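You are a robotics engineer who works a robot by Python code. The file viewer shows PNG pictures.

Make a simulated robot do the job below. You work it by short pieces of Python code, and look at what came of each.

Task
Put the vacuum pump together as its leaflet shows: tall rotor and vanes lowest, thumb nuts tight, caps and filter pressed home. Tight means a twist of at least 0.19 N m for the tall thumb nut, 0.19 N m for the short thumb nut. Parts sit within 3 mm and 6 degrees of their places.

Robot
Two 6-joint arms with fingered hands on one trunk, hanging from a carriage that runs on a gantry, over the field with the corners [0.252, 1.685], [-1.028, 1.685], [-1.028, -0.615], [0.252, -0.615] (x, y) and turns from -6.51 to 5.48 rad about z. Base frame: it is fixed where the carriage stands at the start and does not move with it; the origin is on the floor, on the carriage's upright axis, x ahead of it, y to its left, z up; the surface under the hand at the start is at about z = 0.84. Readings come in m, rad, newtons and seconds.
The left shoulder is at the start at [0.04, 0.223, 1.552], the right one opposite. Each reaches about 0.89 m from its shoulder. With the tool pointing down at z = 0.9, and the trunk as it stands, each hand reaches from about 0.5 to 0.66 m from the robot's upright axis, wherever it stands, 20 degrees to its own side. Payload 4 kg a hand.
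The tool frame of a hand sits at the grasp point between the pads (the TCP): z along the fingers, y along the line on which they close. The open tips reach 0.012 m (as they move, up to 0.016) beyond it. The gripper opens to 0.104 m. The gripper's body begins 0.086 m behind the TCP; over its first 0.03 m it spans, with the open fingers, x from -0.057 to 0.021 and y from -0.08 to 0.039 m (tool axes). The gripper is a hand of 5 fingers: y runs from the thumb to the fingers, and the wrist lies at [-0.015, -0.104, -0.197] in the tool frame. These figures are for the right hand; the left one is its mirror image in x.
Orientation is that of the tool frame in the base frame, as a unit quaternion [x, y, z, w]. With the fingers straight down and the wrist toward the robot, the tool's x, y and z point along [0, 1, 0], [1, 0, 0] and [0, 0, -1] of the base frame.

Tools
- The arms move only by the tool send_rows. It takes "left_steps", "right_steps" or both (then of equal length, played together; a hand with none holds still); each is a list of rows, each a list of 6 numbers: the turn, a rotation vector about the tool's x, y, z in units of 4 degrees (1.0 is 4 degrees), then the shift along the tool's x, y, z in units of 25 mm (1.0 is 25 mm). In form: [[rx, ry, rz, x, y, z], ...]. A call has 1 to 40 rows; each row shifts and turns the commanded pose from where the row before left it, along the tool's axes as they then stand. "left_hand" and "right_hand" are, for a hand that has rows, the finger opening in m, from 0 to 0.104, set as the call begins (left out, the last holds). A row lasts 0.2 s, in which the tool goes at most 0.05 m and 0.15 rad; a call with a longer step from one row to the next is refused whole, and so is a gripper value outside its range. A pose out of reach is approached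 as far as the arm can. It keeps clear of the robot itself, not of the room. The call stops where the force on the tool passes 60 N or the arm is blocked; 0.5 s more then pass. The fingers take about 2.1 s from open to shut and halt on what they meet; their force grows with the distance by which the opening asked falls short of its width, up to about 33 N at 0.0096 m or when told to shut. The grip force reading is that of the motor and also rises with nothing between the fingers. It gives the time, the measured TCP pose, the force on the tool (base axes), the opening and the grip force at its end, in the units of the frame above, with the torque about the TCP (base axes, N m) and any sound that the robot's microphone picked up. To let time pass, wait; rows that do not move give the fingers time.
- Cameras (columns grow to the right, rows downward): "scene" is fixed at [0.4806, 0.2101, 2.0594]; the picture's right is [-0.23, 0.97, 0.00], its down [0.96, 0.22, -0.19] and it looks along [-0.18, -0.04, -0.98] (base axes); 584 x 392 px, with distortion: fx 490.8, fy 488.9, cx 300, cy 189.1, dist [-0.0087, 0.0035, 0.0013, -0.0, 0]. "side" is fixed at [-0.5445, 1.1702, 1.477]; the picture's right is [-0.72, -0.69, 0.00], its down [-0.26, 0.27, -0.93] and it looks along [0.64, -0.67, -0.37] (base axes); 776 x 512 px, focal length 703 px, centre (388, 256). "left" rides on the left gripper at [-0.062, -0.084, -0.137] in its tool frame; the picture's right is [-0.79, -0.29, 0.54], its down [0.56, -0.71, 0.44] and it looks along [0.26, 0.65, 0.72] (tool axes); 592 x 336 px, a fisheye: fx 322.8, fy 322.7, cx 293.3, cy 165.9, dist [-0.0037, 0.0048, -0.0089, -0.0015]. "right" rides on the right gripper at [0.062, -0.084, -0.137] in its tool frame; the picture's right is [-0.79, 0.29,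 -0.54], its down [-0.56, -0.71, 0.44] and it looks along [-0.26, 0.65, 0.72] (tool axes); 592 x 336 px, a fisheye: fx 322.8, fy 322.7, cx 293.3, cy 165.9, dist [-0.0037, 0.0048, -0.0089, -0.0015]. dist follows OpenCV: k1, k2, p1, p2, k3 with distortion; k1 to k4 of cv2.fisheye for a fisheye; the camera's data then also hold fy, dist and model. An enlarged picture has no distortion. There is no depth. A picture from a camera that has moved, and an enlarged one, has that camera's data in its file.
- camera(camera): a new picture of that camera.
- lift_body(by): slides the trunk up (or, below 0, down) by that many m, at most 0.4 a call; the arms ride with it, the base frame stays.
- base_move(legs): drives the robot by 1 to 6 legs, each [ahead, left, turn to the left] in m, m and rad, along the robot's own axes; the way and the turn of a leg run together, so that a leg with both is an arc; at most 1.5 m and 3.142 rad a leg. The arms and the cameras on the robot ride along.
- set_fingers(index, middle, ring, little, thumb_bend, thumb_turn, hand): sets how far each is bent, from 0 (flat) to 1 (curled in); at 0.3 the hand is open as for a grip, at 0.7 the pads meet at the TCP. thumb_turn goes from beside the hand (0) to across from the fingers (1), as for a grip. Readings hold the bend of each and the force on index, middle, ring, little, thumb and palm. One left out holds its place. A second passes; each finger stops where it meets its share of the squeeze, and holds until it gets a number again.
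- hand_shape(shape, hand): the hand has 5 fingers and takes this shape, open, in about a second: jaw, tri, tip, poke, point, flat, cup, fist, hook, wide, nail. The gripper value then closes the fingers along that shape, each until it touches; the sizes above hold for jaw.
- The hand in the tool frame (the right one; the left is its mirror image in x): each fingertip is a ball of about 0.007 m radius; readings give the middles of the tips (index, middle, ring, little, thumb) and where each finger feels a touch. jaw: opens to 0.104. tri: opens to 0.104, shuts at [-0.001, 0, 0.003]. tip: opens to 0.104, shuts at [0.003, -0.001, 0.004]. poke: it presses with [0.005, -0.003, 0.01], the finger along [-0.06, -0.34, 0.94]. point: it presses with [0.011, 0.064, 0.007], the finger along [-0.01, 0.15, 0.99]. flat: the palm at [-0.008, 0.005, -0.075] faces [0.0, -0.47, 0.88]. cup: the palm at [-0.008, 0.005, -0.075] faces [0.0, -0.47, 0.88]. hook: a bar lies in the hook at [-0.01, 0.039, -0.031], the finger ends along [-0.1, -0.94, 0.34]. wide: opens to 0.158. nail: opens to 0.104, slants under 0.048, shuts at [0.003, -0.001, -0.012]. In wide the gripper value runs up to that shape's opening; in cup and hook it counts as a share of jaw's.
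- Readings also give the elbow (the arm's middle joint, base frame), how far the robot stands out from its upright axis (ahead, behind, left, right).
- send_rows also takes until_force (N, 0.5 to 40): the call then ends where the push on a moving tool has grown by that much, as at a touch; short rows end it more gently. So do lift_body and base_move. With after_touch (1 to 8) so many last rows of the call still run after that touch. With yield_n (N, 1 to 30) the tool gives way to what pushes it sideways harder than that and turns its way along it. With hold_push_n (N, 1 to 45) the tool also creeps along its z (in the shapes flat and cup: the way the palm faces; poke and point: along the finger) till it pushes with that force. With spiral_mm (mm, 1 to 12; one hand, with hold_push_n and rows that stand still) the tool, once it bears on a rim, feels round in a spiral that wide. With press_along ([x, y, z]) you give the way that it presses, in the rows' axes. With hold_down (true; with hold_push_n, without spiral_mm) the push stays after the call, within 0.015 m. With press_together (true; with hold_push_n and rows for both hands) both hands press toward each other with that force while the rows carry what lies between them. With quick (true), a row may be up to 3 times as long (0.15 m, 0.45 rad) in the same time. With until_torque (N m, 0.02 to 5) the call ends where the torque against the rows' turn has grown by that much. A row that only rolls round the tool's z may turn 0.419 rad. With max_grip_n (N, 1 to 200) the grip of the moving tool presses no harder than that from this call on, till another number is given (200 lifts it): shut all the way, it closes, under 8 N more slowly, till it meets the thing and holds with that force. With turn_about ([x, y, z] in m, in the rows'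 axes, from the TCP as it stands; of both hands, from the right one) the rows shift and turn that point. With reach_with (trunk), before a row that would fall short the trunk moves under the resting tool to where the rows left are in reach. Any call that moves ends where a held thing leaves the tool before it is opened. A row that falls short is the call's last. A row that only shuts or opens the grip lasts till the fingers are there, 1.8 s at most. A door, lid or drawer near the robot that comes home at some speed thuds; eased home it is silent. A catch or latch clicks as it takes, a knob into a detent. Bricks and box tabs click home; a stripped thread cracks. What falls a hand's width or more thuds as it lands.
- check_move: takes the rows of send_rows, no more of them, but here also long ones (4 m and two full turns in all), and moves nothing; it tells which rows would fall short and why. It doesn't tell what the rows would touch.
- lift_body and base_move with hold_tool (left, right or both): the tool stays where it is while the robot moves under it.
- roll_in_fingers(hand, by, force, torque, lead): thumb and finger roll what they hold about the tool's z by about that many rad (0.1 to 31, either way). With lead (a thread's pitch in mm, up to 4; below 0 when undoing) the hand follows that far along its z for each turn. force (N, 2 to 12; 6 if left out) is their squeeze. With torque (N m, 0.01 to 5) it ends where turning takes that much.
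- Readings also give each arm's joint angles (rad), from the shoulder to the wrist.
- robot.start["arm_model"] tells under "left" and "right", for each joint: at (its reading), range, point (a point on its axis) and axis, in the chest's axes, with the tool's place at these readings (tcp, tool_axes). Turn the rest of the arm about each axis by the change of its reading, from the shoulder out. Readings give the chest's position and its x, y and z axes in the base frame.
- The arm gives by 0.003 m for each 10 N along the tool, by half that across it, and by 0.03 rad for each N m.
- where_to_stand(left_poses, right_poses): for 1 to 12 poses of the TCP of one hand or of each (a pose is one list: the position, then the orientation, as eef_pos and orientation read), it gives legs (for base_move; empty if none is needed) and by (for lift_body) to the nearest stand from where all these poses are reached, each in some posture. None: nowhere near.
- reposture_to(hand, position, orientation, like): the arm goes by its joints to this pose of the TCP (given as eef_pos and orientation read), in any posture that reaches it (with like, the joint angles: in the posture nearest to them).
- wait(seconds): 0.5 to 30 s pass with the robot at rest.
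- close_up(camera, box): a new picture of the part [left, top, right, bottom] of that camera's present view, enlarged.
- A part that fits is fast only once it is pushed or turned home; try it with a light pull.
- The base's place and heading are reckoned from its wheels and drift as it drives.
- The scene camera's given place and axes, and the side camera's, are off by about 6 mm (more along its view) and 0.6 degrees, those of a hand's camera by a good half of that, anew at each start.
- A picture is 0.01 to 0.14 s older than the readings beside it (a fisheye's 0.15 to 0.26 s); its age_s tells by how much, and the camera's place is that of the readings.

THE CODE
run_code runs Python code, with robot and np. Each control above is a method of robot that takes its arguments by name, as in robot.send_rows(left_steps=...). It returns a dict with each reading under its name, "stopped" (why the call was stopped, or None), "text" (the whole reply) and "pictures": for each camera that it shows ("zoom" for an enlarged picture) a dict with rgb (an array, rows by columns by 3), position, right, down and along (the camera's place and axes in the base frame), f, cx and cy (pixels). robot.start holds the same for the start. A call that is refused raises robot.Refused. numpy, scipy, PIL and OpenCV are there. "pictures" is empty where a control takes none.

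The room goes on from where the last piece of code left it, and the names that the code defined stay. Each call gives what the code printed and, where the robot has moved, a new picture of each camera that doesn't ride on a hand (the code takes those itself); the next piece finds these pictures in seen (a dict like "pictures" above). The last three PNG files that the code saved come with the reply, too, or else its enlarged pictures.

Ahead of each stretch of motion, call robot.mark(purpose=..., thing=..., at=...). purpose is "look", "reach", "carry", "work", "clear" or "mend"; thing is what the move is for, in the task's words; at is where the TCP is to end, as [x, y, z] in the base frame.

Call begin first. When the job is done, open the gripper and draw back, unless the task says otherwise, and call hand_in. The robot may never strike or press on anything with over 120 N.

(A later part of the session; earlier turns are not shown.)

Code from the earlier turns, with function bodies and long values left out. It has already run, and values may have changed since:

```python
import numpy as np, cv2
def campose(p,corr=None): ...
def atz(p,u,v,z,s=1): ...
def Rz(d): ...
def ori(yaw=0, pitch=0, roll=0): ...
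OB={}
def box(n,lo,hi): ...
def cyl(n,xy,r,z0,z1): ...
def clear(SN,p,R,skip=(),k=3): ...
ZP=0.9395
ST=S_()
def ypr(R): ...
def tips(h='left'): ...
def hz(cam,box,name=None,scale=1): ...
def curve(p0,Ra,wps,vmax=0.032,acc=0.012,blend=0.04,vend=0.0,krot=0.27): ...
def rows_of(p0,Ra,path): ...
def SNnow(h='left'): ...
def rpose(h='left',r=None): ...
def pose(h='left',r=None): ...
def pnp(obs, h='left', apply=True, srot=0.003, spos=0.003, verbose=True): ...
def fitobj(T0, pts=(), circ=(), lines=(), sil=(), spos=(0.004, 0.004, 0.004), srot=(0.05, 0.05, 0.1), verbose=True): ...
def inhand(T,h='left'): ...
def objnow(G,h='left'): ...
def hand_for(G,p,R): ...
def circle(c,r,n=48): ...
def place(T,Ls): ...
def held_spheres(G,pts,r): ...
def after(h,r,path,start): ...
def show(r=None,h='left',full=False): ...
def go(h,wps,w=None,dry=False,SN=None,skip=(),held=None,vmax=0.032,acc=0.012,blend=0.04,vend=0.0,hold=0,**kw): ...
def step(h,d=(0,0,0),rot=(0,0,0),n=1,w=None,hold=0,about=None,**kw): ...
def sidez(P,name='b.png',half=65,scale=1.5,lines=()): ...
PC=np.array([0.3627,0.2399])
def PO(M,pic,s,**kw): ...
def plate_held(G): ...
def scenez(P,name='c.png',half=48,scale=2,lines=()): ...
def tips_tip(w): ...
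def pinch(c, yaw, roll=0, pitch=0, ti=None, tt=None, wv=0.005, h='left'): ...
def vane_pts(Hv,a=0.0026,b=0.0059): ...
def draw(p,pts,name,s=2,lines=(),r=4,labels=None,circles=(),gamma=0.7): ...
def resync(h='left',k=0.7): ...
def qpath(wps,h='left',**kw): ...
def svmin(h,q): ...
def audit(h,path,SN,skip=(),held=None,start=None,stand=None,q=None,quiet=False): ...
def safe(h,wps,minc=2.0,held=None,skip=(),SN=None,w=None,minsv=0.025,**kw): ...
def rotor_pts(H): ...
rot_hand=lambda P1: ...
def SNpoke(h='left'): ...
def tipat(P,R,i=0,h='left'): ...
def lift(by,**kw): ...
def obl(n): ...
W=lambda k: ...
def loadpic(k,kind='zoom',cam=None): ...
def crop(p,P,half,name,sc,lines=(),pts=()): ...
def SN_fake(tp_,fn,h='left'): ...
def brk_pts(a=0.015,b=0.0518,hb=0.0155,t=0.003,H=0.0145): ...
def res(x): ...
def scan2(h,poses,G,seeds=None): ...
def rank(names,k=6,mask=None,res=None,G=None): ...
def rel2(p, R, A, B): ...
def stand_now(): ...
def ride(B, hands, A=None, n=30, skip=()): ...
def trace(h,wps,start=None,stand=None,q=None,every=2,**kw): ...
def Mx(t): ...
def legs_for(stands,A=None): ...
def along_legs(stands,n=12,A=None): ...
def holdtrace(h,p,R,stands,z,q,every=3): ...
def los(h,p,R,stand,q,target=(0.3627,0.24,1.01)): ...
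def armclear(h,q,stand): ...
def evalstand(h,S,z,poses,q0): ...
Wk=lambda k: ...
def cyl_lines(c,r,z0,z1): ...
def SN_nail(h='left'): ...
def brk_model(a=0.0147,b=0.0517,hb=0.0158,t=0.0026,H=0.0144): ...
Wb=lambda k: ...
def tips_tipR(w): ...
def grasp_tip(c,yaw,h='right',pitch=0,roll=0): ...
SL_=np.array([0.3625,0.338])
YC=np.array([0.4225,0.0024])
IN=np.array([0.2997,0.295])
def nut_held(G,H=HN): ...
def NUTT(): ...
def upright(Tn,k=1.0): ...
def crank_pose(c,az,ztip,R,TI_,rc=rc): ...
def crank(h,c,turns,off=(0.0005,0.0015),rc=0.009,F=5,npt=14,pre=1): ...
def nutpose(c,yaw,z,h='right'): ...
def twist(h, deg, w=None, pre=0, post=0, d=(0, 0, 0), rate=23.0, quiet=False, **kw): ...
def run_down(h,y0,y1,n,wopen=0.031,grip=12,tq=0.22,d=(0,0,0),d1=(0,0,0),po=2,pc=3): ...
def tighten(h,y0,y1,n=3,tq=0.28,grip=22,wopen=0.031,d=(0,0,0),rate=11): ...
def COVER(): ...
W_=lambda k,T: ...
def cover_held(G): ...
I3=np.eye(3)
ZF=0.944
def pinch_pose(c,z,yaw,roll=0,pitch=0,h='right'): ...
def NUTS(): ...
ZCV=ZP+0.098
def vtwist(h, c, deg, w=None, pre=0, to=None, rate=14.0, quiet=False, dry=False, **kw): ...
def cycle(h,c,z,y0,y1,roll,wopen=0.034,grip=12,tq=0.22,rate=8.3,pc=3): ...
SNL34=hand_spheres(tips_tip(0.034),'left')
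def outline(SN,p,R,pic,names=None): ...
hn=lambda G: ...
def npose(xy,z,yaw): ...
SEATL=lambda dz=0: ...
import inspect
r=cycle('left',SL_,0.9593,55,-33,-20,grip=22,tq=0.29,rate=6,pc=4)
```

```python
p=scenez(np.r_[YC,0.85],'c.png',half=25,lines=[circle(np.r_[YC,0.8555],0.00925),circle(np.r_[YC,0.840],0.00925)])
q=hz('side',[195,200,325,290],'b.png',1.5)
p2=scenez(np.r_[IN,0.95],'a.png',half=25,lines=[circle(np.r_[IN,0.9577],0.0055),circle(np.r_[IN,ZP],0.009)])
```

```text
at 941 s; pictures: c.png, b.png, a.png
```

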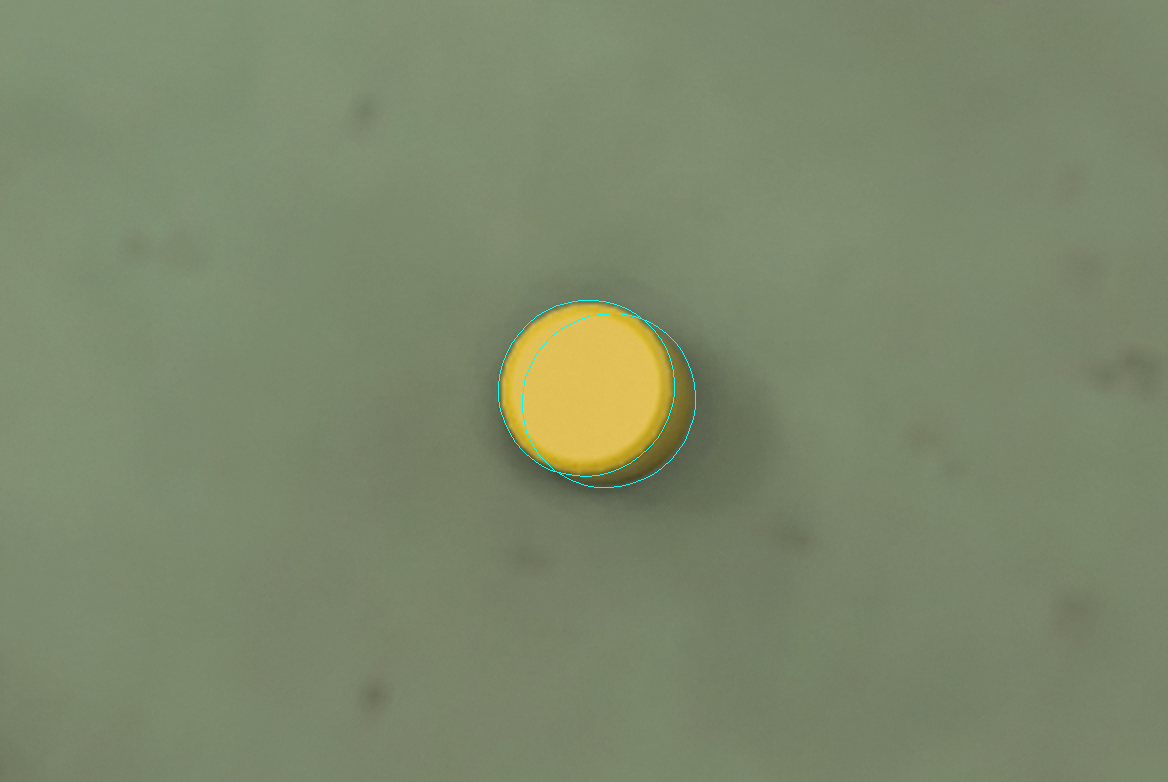

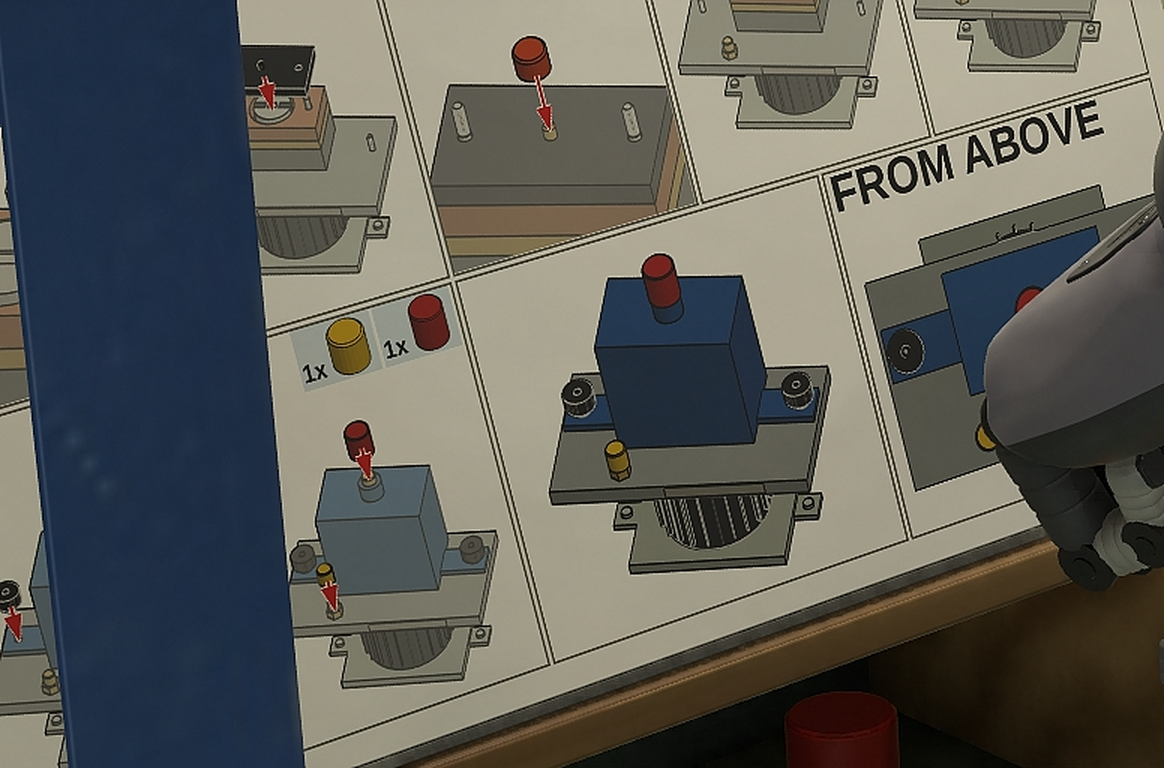

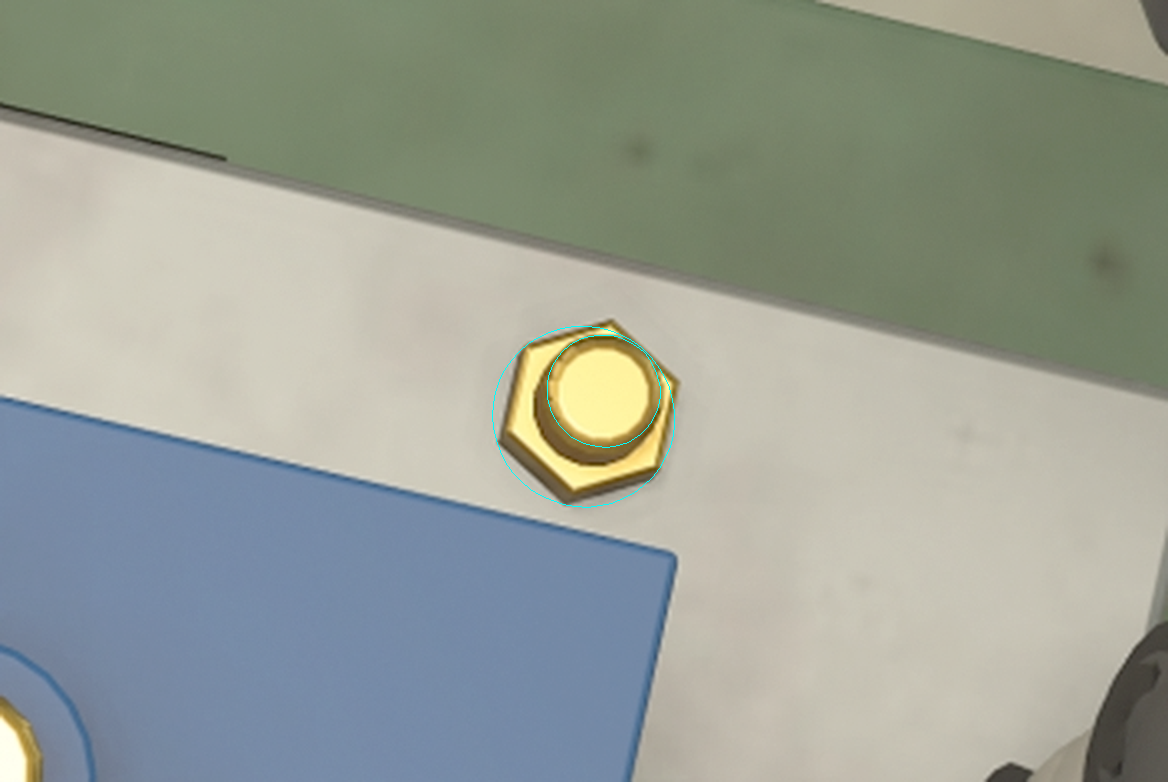

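```python
print(OB['cover'] if not callable(OB['cover']) else 'fn')
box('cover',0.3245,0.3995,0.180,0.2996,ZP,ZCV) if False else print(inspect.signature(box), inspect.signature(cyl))
PP=lambda c,z,yaw,roll=-10,pitch=0: pinch_pose(c,z,yaw,roll,pitch,h='left')
wY=[PP(SL_,0.972,20,-20),PP((0.357,0.341),0.984,42,-20),PP((0.335,0.345),0.987,55,-17),PP((0.288,0.325),0.987,70,-12),PP((0.280,0.24),0.987,70),PP((0.295,0.13),0.985,55),PP((0.38,0.04),0.955,30),PP(YC,0.895,12),PP(YC,0.875,10)]
go('left',wY,dry='check',SN=SNL34,skip=('nutSL','sstudL'))
```

```text
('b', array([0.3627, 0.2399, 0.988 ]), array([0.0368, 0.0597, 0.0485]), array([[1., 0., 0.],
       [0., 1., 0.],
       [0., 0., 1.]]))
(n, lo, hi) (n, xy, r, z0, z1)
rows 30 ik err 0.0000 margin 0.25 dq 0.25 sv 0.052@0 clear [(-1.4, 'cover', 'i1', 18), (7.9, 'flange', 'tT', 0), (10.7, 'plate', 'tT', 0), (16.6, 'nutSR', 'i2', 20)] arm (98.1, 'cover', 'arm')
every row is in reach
at 941 s; pictures: scene, side
```

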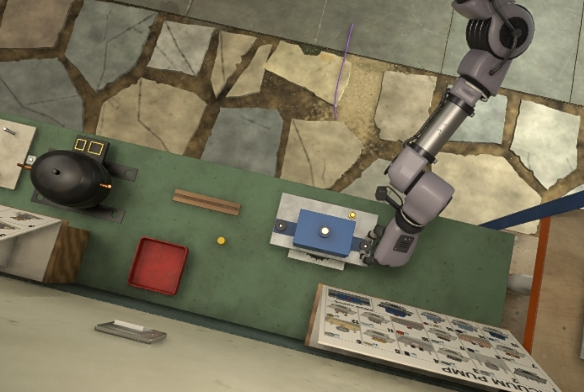

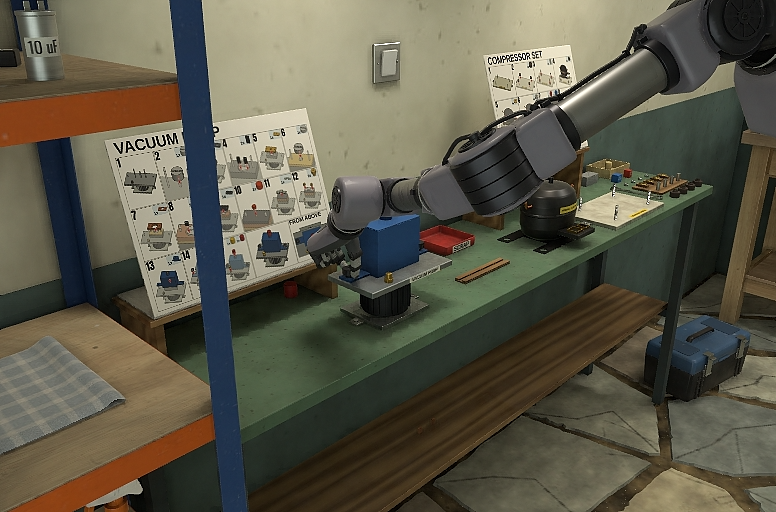

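```python
box('cover',[0.3245,0.180,ZP],[0.3995,0.2996,ZCV])
wY=[PP(SL_,0.972,20,-20),PP((0.357,0.342),0.984,42,-20),PP((0.333,0.346),0.987,55,-17),PP((0.284,0.325),0.987,70,-12),PP((0.270,0.24),0.987,70),PP((0.272,0.13),0.987,60),PP((0.35,0.035),0.965,35),PP(YC,0.900,12),PP(YC,0.875,10)]
go('left',wY,dry=True,SN=SNL34,skip=('nutSL','sstudL'))
pth=curve(*pose('left'),wY)
for i,(p,R) in enumerate(pth):
    print(i,np.round(p,3),np.round(ypr(R),0),clear(SNL34,p,R)[:2] if False else '')
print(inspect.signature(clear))
```

```text
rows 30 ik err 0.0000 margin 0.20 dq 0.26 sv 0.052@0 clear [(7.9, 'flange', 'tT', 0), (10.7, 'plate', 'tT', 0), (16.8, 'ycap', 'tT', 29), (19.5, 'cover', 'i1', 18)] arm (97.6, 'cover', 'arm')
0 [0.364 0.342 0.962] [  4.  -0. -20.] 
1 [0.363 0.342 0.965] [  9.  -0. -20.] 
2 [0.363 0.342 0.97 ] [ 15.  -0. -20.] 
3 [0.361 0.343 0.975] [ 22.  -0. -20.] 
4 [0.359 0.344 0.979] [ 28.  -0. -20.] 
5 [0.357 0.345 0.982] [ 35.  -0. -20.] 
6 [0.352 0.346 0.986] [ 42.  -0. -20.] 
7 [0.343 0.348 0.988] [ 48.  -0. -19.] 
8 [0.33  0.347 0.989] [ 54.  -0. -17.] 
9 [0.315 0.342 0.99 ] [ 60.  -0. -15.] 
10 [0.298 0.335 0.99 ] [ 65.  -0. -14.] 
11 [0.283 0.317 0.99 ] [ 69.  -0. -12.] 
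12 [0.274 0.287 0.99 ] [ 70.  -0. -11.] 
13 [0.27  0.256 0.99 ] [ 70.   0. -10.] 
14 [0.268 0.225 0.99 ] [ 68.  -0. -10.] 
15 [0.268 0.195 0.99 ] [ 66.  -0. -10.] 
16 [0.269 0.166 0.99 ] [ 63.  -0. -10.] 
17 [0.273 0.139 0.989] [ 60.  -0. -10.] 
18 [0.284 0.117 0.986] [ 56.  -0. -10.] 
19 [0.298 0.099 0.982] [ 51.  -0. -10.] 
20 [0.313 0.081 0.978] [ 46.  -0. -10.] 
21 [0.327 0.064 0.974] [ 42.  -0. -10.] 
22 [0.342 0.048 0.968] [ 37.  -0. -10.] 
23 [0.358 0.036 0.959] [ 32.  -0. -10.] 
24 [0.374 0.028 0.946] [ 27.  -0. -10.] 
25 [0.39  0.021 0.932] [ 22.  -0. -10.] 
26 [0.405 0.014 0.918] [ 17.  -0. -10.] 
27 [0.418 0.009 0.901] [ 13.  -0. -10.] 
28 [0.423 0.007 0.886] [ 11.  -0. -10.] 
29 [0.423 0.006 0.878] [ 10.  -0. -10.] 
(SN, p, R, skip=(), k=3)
at 941 s; pictures: none, as the robot has not moved
```

```python
f3=lambda p:[float(x) for x in np.round(p,4)]
robot.mark(purpose='clear',thing='short thumb nut',at=f3(wY[1][0]))
r=go('left',wY[:2],w=0.034,pre=2,max_grip_n=10); show(r,'left')
assert not r['stopped']
robot.mark(purpose='reach',thing='yellow cap',at=f3(PP(YC,0.851,10)[0]))
r=go('left',wY[2:],hold=2); show(r,'left')
pa=hz('left',[211,100,447,336],'a.png',1.5)
pc_=scenez(np.r_[YC,0.86],'c.png',half=40,lines=[circle(np.r_[YC,0.8555],0.009)])
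```

```text
t 944.7 stop  | p [0.3562 0.3451 0.9845] ypr [ 41.71  -0.02 -19.94] F [-0.6, -0.2, 0.3] M [-0.01, 0.02, -0.03] w 0.0338 ff [0.1, 0.1, 0.1, 0.0, 0.0, 0.0]
  cur [0.355  0.346  0.9863] reading-cur mm [ 1.2 -0.9 -1.8] deg [ 0.03  0.05 -0.29]
t 944.7 stop  | p [0.3562 0.3451 0.9845] ypr [ 41.71  -0.02 -19.94] F [-0.6, -0.2, 0.3] M [-0.01, 0.02, -0.03] w 0.0338 ff [0.1, 0.1, 0.1, 0.0, 0.0, 0.0]
t 950.2 stop  | p [0.4204 0.0052 0.8765] ypr [ 9.74 -0.34 -9.74] F [0.0, 0.5, -0.2] M [0.01, 0.02, -0.01] w 0.0338 ff [0.1, 0.0, 0.1, 0.1, 0.0, 0.0]
  extra {'left_mean force': [0.2, 0.03, -0.09]}
  cur [0.423  0.0064 0.878 ] reading-cur mm [-2.6 -1.2 -1.5] deg [ 0.2   0.38 -0.26]
t 950.2 stop  | p [0.4204 0.0052 0.8765] ypr [ 9.74 -0.34 -9.74] F [0.0, 0.5, -0.2] M [0.01, 0.02, -0.01] w 0.0338 ff [0.1, 0.0, 0.1, 0.1, 0.0, 0.0]
  extra {'left_mean force': [0.2, 0.03, -0.09]}
at 950 s; pictures: scene, side, a.png, c.png
```

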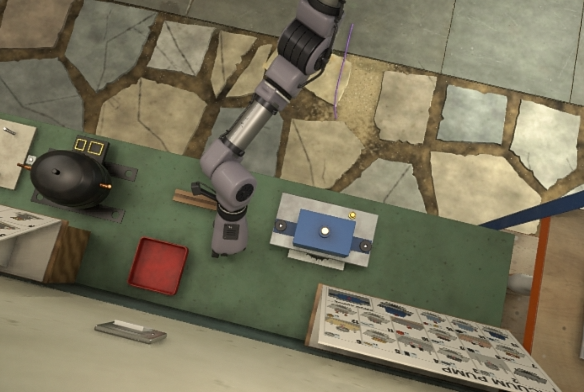

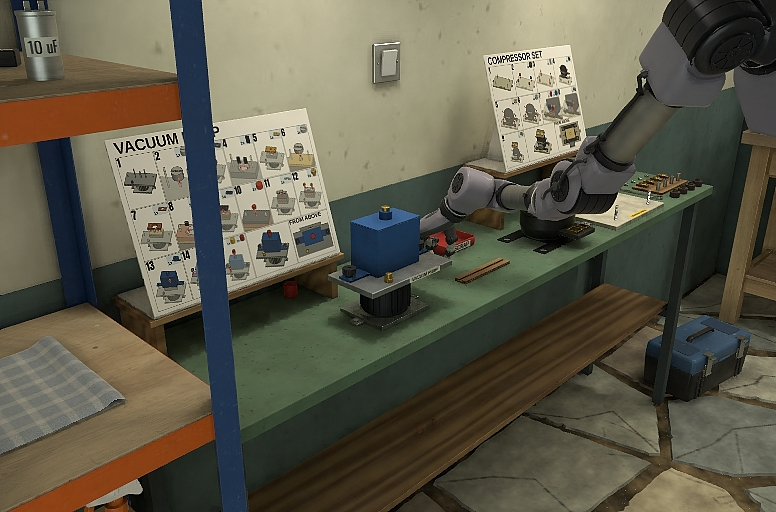

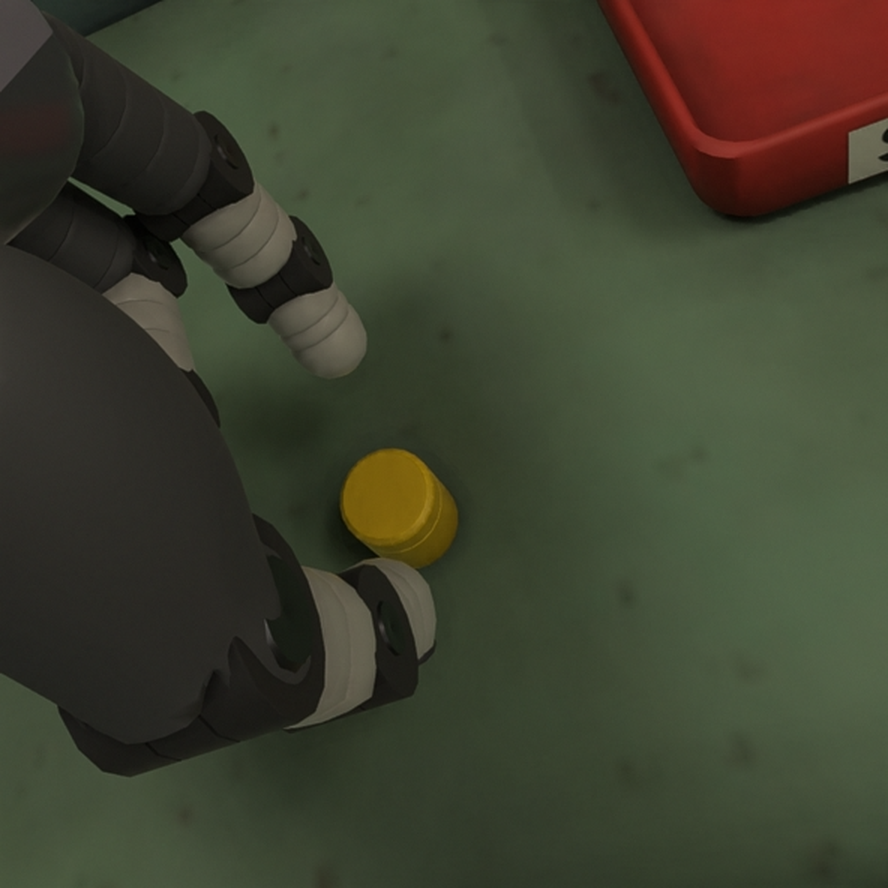

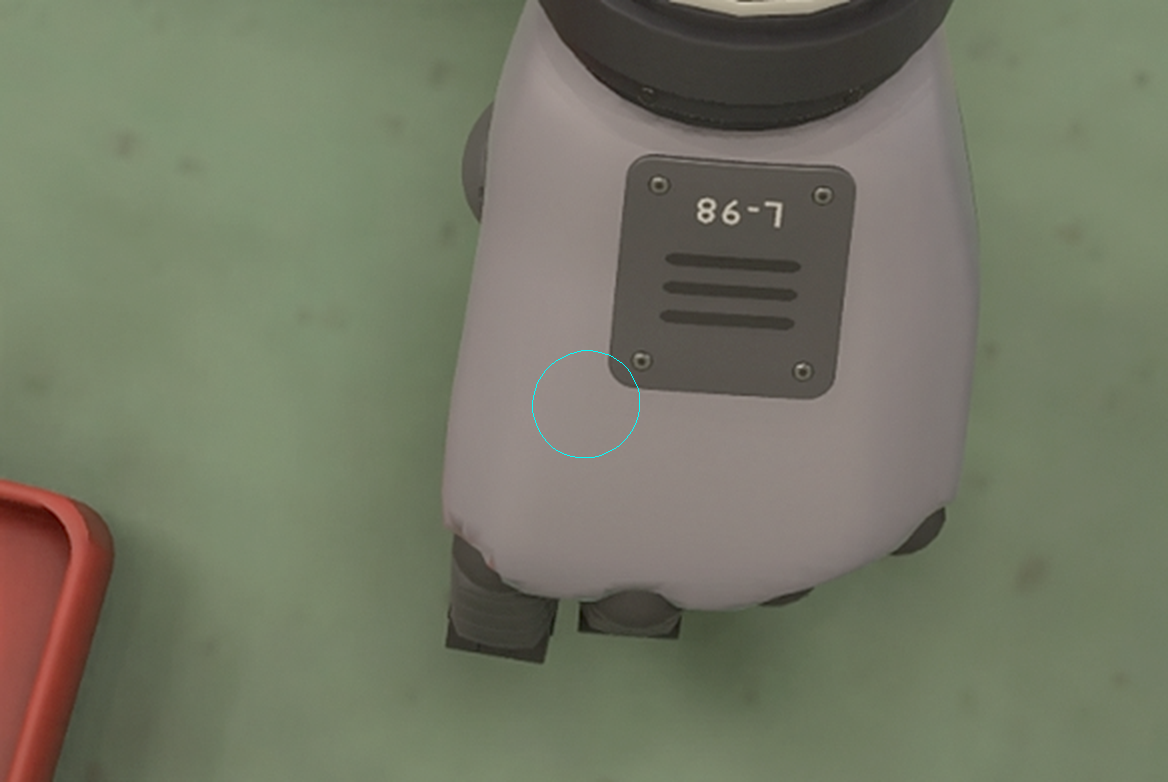

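```python
pa=hz('left',[272,190,372,290],None)
draw(pa,[],'a.png',1.5,lines=[circle(np.r_[YC,0.8555],0.009),circle(np.r_[YC,0.840],0.009)])
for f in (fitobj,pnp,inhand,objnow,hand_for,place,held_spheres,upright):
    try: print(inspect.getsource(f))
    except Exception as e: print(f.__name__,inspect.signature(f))
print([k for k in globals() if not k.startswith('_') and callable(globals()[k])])
```

```text
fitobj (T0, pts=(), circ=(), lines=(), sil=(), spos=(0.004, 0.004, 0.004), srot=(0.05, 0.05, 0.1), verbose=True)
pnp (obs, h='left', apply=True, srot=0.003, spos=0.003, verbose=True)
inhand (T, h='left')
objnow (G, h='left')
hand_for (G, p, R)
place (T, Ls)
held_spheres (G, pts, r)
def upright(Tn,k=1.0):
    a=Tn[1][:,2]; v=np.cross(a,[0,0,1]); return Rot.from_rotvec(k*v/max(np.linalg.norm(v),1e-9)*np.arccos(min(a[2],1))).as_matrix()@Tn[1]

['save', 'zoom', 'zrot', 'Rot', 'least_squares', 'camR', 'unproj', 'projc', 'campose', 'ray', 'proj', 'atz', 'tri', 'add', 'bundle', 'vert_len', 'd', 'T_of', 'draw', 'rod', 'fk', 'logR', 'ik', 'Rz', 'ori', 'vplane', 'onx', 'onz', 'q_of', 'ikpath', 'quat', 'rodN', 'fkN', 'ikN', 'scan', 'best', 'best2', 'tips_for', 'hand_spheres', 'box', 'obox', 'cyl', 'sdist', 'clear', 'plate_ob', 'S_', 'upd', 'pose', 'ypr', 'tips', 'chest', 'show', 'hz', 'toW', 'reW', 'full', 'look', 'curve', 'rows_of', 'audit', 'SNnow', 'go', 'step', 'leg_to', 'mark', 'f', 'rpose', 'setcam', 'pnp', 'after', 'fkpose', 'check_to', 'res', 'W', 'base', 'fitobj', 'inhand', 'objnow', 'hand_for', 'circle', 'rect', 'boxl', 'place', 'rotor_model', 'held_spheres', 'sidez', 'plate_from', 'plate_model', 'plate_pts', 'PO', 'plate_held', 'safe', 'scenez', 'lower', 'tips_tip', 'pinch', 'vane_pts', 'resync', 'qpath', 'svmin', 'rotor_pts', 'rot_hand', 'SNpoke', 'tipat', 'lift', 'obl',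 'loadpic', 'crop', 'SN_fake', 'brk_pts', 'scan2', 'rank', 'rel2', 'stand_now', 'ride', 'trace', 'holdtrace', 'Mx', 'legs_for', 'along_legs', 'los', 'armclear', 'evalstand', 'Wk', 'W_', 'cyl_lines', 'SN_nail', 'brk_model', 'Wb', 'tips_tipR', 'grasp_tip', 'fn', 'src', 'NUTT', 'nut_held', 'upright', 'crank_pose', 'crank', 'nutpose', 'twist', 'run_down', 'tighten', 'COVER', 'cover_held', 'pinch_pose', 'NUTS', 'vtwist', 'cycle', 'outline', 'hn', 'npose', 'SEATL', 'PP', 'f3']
at 950 s; pictures: a.png
```

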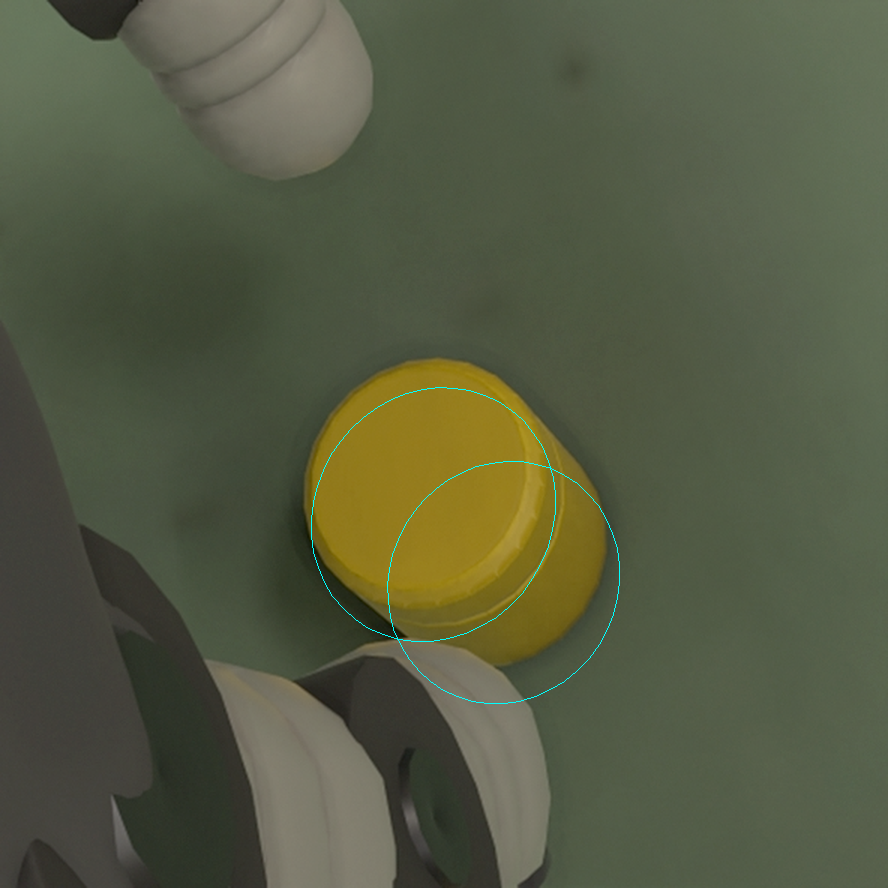

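```python
print(pa.keys(), campose(pa))
print('top centre',atz(pa,424,482,0.8555,1.5),'YC',YC)
print('cam from cur',pose('left')[0]+pose('left')[1]@np.array([-0.062,-0.084,-0.137]),'from reading',rpose('left')[0]+rpose('left')[1]@np.array([-0.062,-0.084,-0.137]))
print(pa.get('T'))
print(tips('left'))
```

```text
dict_keys(['position', 'right', 'down', 'along', 'f', 'cx', 'cy', 'age_s', 'rgb', 'cam', 'hand']) (array([ 0.3497, -0.0441,  1.0248]), array([[-0.1364, -0.773 ,  0.6196],
       [-0.9039,  0.353 ,  0.2414],
       [-0.4053, -0.5272, -0.7469]]))
top centre [0.4247 0.0025 0.8555] YC [0.4225 0.0024]
cam from cur [ 0.3468 -0.0449  1.0237] from reading [ 0.3449 -0.0462  1.0225]
None
[[-0.0083  0.0227  0.0034]
 [ 0.0097 -0.0034 -0.0479]
 [ 0.0257 -0.0079 -0.055 ]
 [ 0.0417 -0.0099 -0.0625]
 [ 0.0003 -0.0252  0.0031]]
at 950 s; pictures: none, as the robot has not moved
```

```python
ST.cur['left']=(np.array([0.4212,0.0062,0.877]),pose('left')[1])
r=go('left',[PP(YC,0.863,10),PP(YC,0.8515,10)],vmax=0.006,acc=0.004,until_force=2.5)
assert not r['stopped']
pa=hz('left',[272,180,372,280],None)
draw(pa,[],'a.png',1.5,lines=[circle(np.r_[YC,0.8555],0.009),circle(np.r_[YC,0.840],0.009)])
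```

```text
t 951.9 stop  | p [0.4223 0.0064 0.8556] ypr [ 9.92 -0.2  -9.75] F [-0.1, 0.1, 0.8] M [0.0, -0.03, 0.03] w 0.0338 ff [0.1, 0.1, 0.1, 0.0, 0.0, 0.0]
  cur [0.423  0.0064 0.8545] reading-cur mm [-0.7 -0.   1.1] deg [ 0.21  0.23 -0.08]
at 952 s; pictures: scene, side, a.png
```

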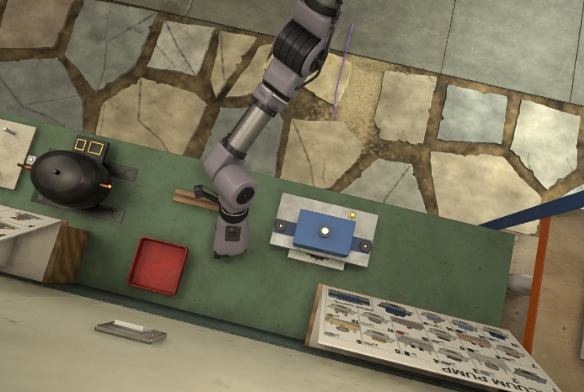

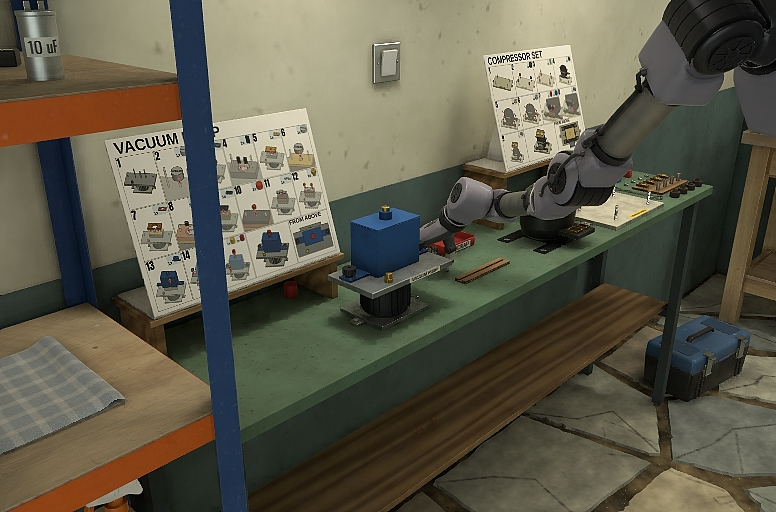

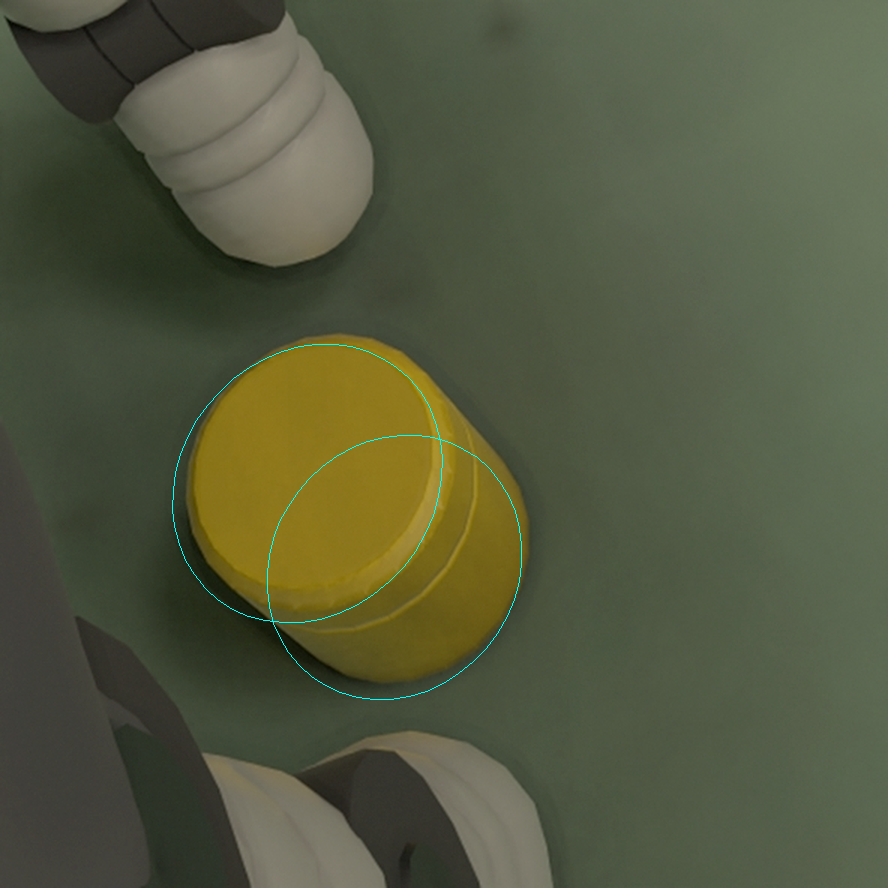

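```python
r=step('left',d=(0,0,0),n=1,w=0.0,hold=4,max_grip_n=12)
print(r['left_touch'],tips('left')[[0,4]])
pa=hz('left',[272,180,372,280],None)
draw(pa,[],'a.png',1.5,lines=[circle(np.r_[YC,0.8555],0.009),circle(np.r_[YC,0.840],0.009)])
```

```text
t 954.1 stop  | p [0.4221 0.0063 0.8555] ypr [ 9.92 -0.2  -9.75] F [0.1, 1.0, -0.1] M [0.0, 0.01, -0.02] w 0.0114 ff [10.9, 0.1, 0.1, 0.0, 10.9, 0.0]
  extra {'left_mean force': [0.05, -0.05, 0.14], 'left_touch': [[-0.0047, 0.0072, 0.0032], None, None, None, [-0.0002, -0.0106, 0.0022]]}
  cur [0.423  0.0064 0.8545] reading-cur mm [-0.9 -0.1  1. ] deg [ 0.21  0.23 -0.08]
[[-0.0047, 0.0072, 0.0032], None, None, None, [-0.0002, -0.0106, 0.0022]] [[-0.0057  0.0096  0.0043]
 [ 0.0012 -0.0157  0.0022]]
at 954 s; pictures: scene, side, a.png
```

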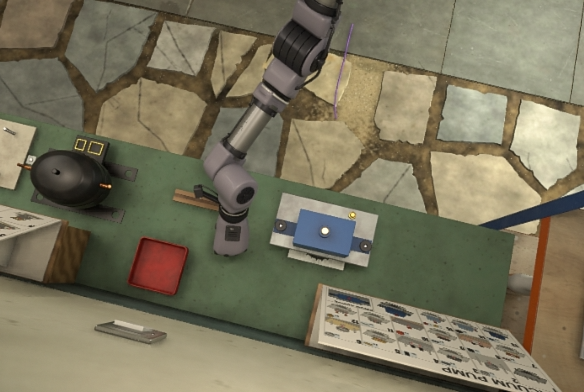

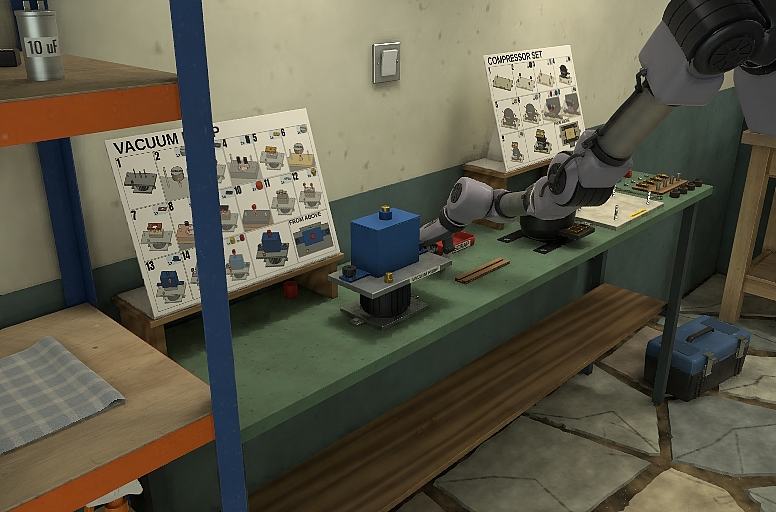

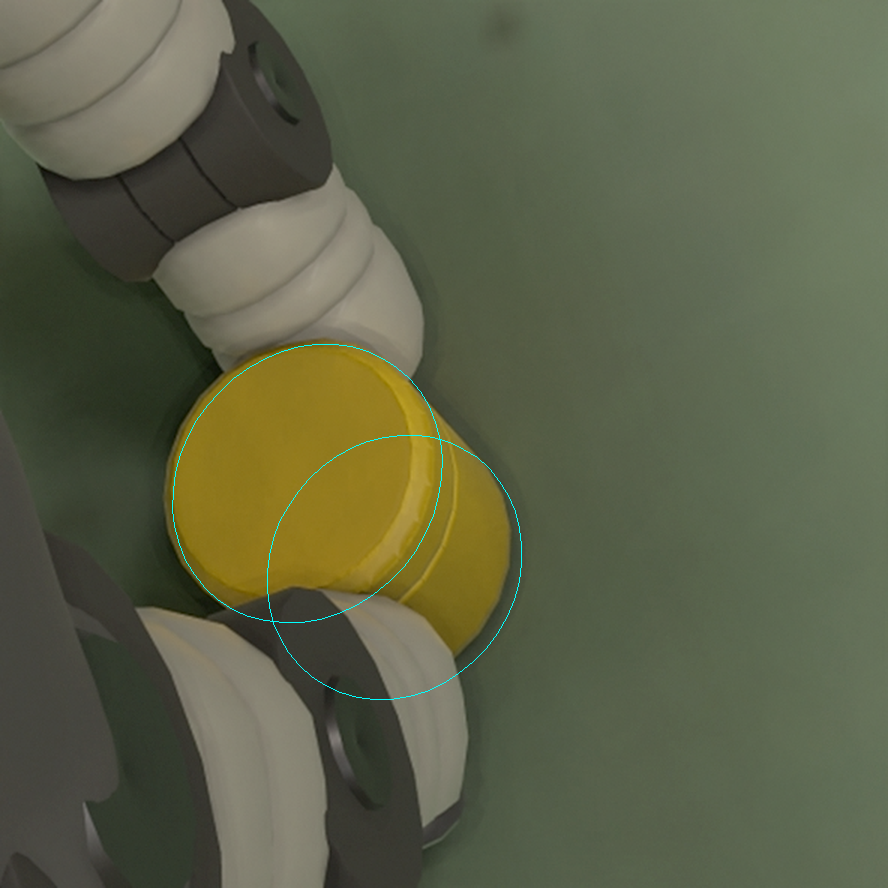

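```python
GY=inhand((np.array([0.4226,0.0030,0.840]),I3))
CAPL=lambda: [circle([0,0,0.0155],0.009),circle([0,0,0],0.009)]
heldY=held_spheres(GY,[(0,0,0.007),(0.004,0,0.004),(-0.004,0,0.004),(0,0.004,0.004),(0,-0.004,0.004)],0.006)
cp=lambda c,z,yaw: hand_for(GY,[c[0],c[1],z],Rz(yaw-10))
wC=[cp(YC,0.865,10),cp((0.405,0.010),0.905,18),cp((0.35,0.035),0.955,35),cp((0.275,0.13),0.975,60),cp((0.276,0.23),0.975,72),cp((0.292,0.285),0.972,73),cp(IN,0.9665,73)]
SNc=SNnow('left')
go('left',wC,dry='check',SN=SNc,held=heldY,skip=('ycap',))
for yaw in (65,70,75,80):
    p,R=cp(IN,0.9465,yaw); print(yaw,clear(SNc,p,R,skip=('ycap',)), clear(SNL34,p,R,skip=('ycap',)))
```

```text
rows 20 ik err 0.0000 margin 0.20 dq 0.15 sv 0.062@0 clear [(-0.1, 'table', 'held', 0), (6.5, 'inlet', 'held', 19), (12.0, 'cover', 'i2', 19), (25.0, 'plate', 'held', 19)] arm (88.6, 'nutSR', 'arm')
every row is in reach
65 [(-5.7, 'inlet', 'iT'), (9.9, 'cover', 'i2'), (11.1, 'plate', 'tT')] [(6.6, 'inlet', 'tT'), (10.9, 'plate', 'tT'), (11.4, 'cover', 'iT')]
70 [(-5.7, 'inlet', 'iT'), (11.1, 'plate', 'tT'), (11.3, 'cover', 'i2')] [(6.6, 'inlet', 'tT'), (10.9, 'plate', 'tT'), (13.4, 'cover', 'iT')]
75 [(-5.7, 'inlet', 'iT'), (11.1, 'plate', 'tT'), (12.4, 'cover', 'i2')] [(6.6, 'inlet', 'tT'), (10.9, 'plate', 'tT'), (15.4, 'cover', 'iT')]
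80 [(-5.7, 'inlet', 'iT'), (11.1, 'plate', 'tT'), (13.5, 'cover', 'iT')] [(6.6, 'inlet', 'tT'), (10.9, 'plate', 'tT'), (17.4, 'cover', 'iT')]
at 954 s; pictures: scene, side
```

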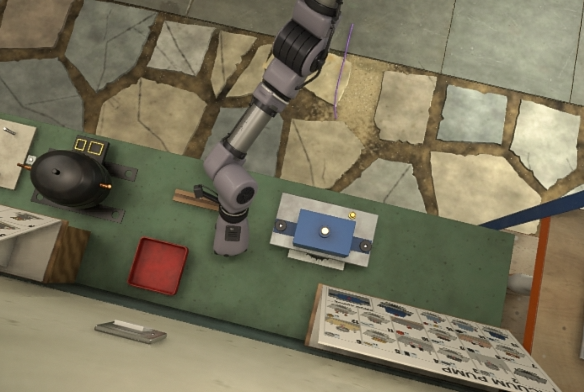

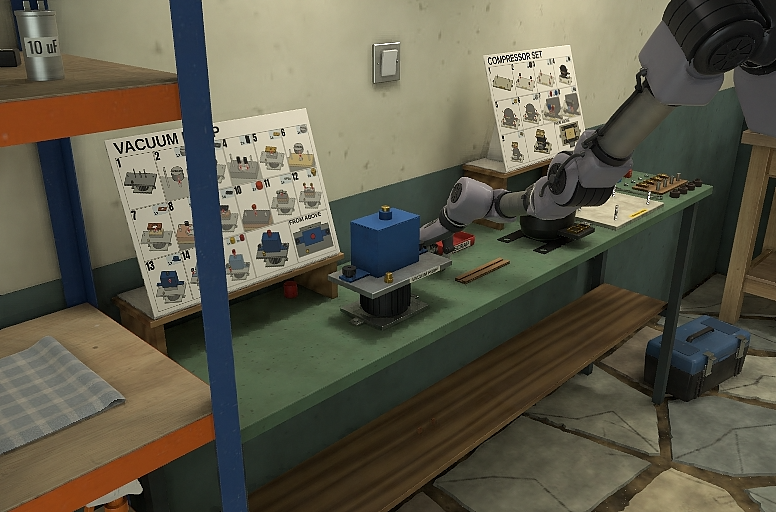

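```python
robot.mark(purpose='carry',thing='yellow cap',at=f3(cp(IN,0.9465,73)[0]))
r=go('left',wC,hold=2)
Tn=objnow(GY)
LN=place(Tn,CAPL())+[circle(np.r_[IN,0.9577],0.0055)]
pa=hz('left',[272,180,372,280],None); draw(pa,[],'a.png',1.5,lines=LN)
ps=sidez(np.r_[IN,0.965],'b.png',half=22,lines=LN)
pc_=scenez(np.r_[IN,0.96],'c.png',half=25,lines=LN)
```

```text
t 958.6 stop  | p [0.2985 0.297  0.9806] ypr [72.78 -0.24 -9.9 ] F [-0.5, -0.5, -0.2] M [0.02, 0.01, -0.01] w 0.0114 ff [11.2, 0.1, 0.1, 0.0, 10.9, 0.1]
  extra {'left_mean force': [-0.1, -0.05, 0.69], 'left_touch': [[-0.0051, 0.0064, 0.0028], None, None, None, [-0.0014, -0.0104, 0.0021]]}
  cur [0.2968 0.2969 0.981 ] reading-cur mm [ 1.7  0.1 -0.4] deg [-0.2   0.17 -0.22]
at 959 s; pictures: scene, side, a.png, b.png, c.png
```

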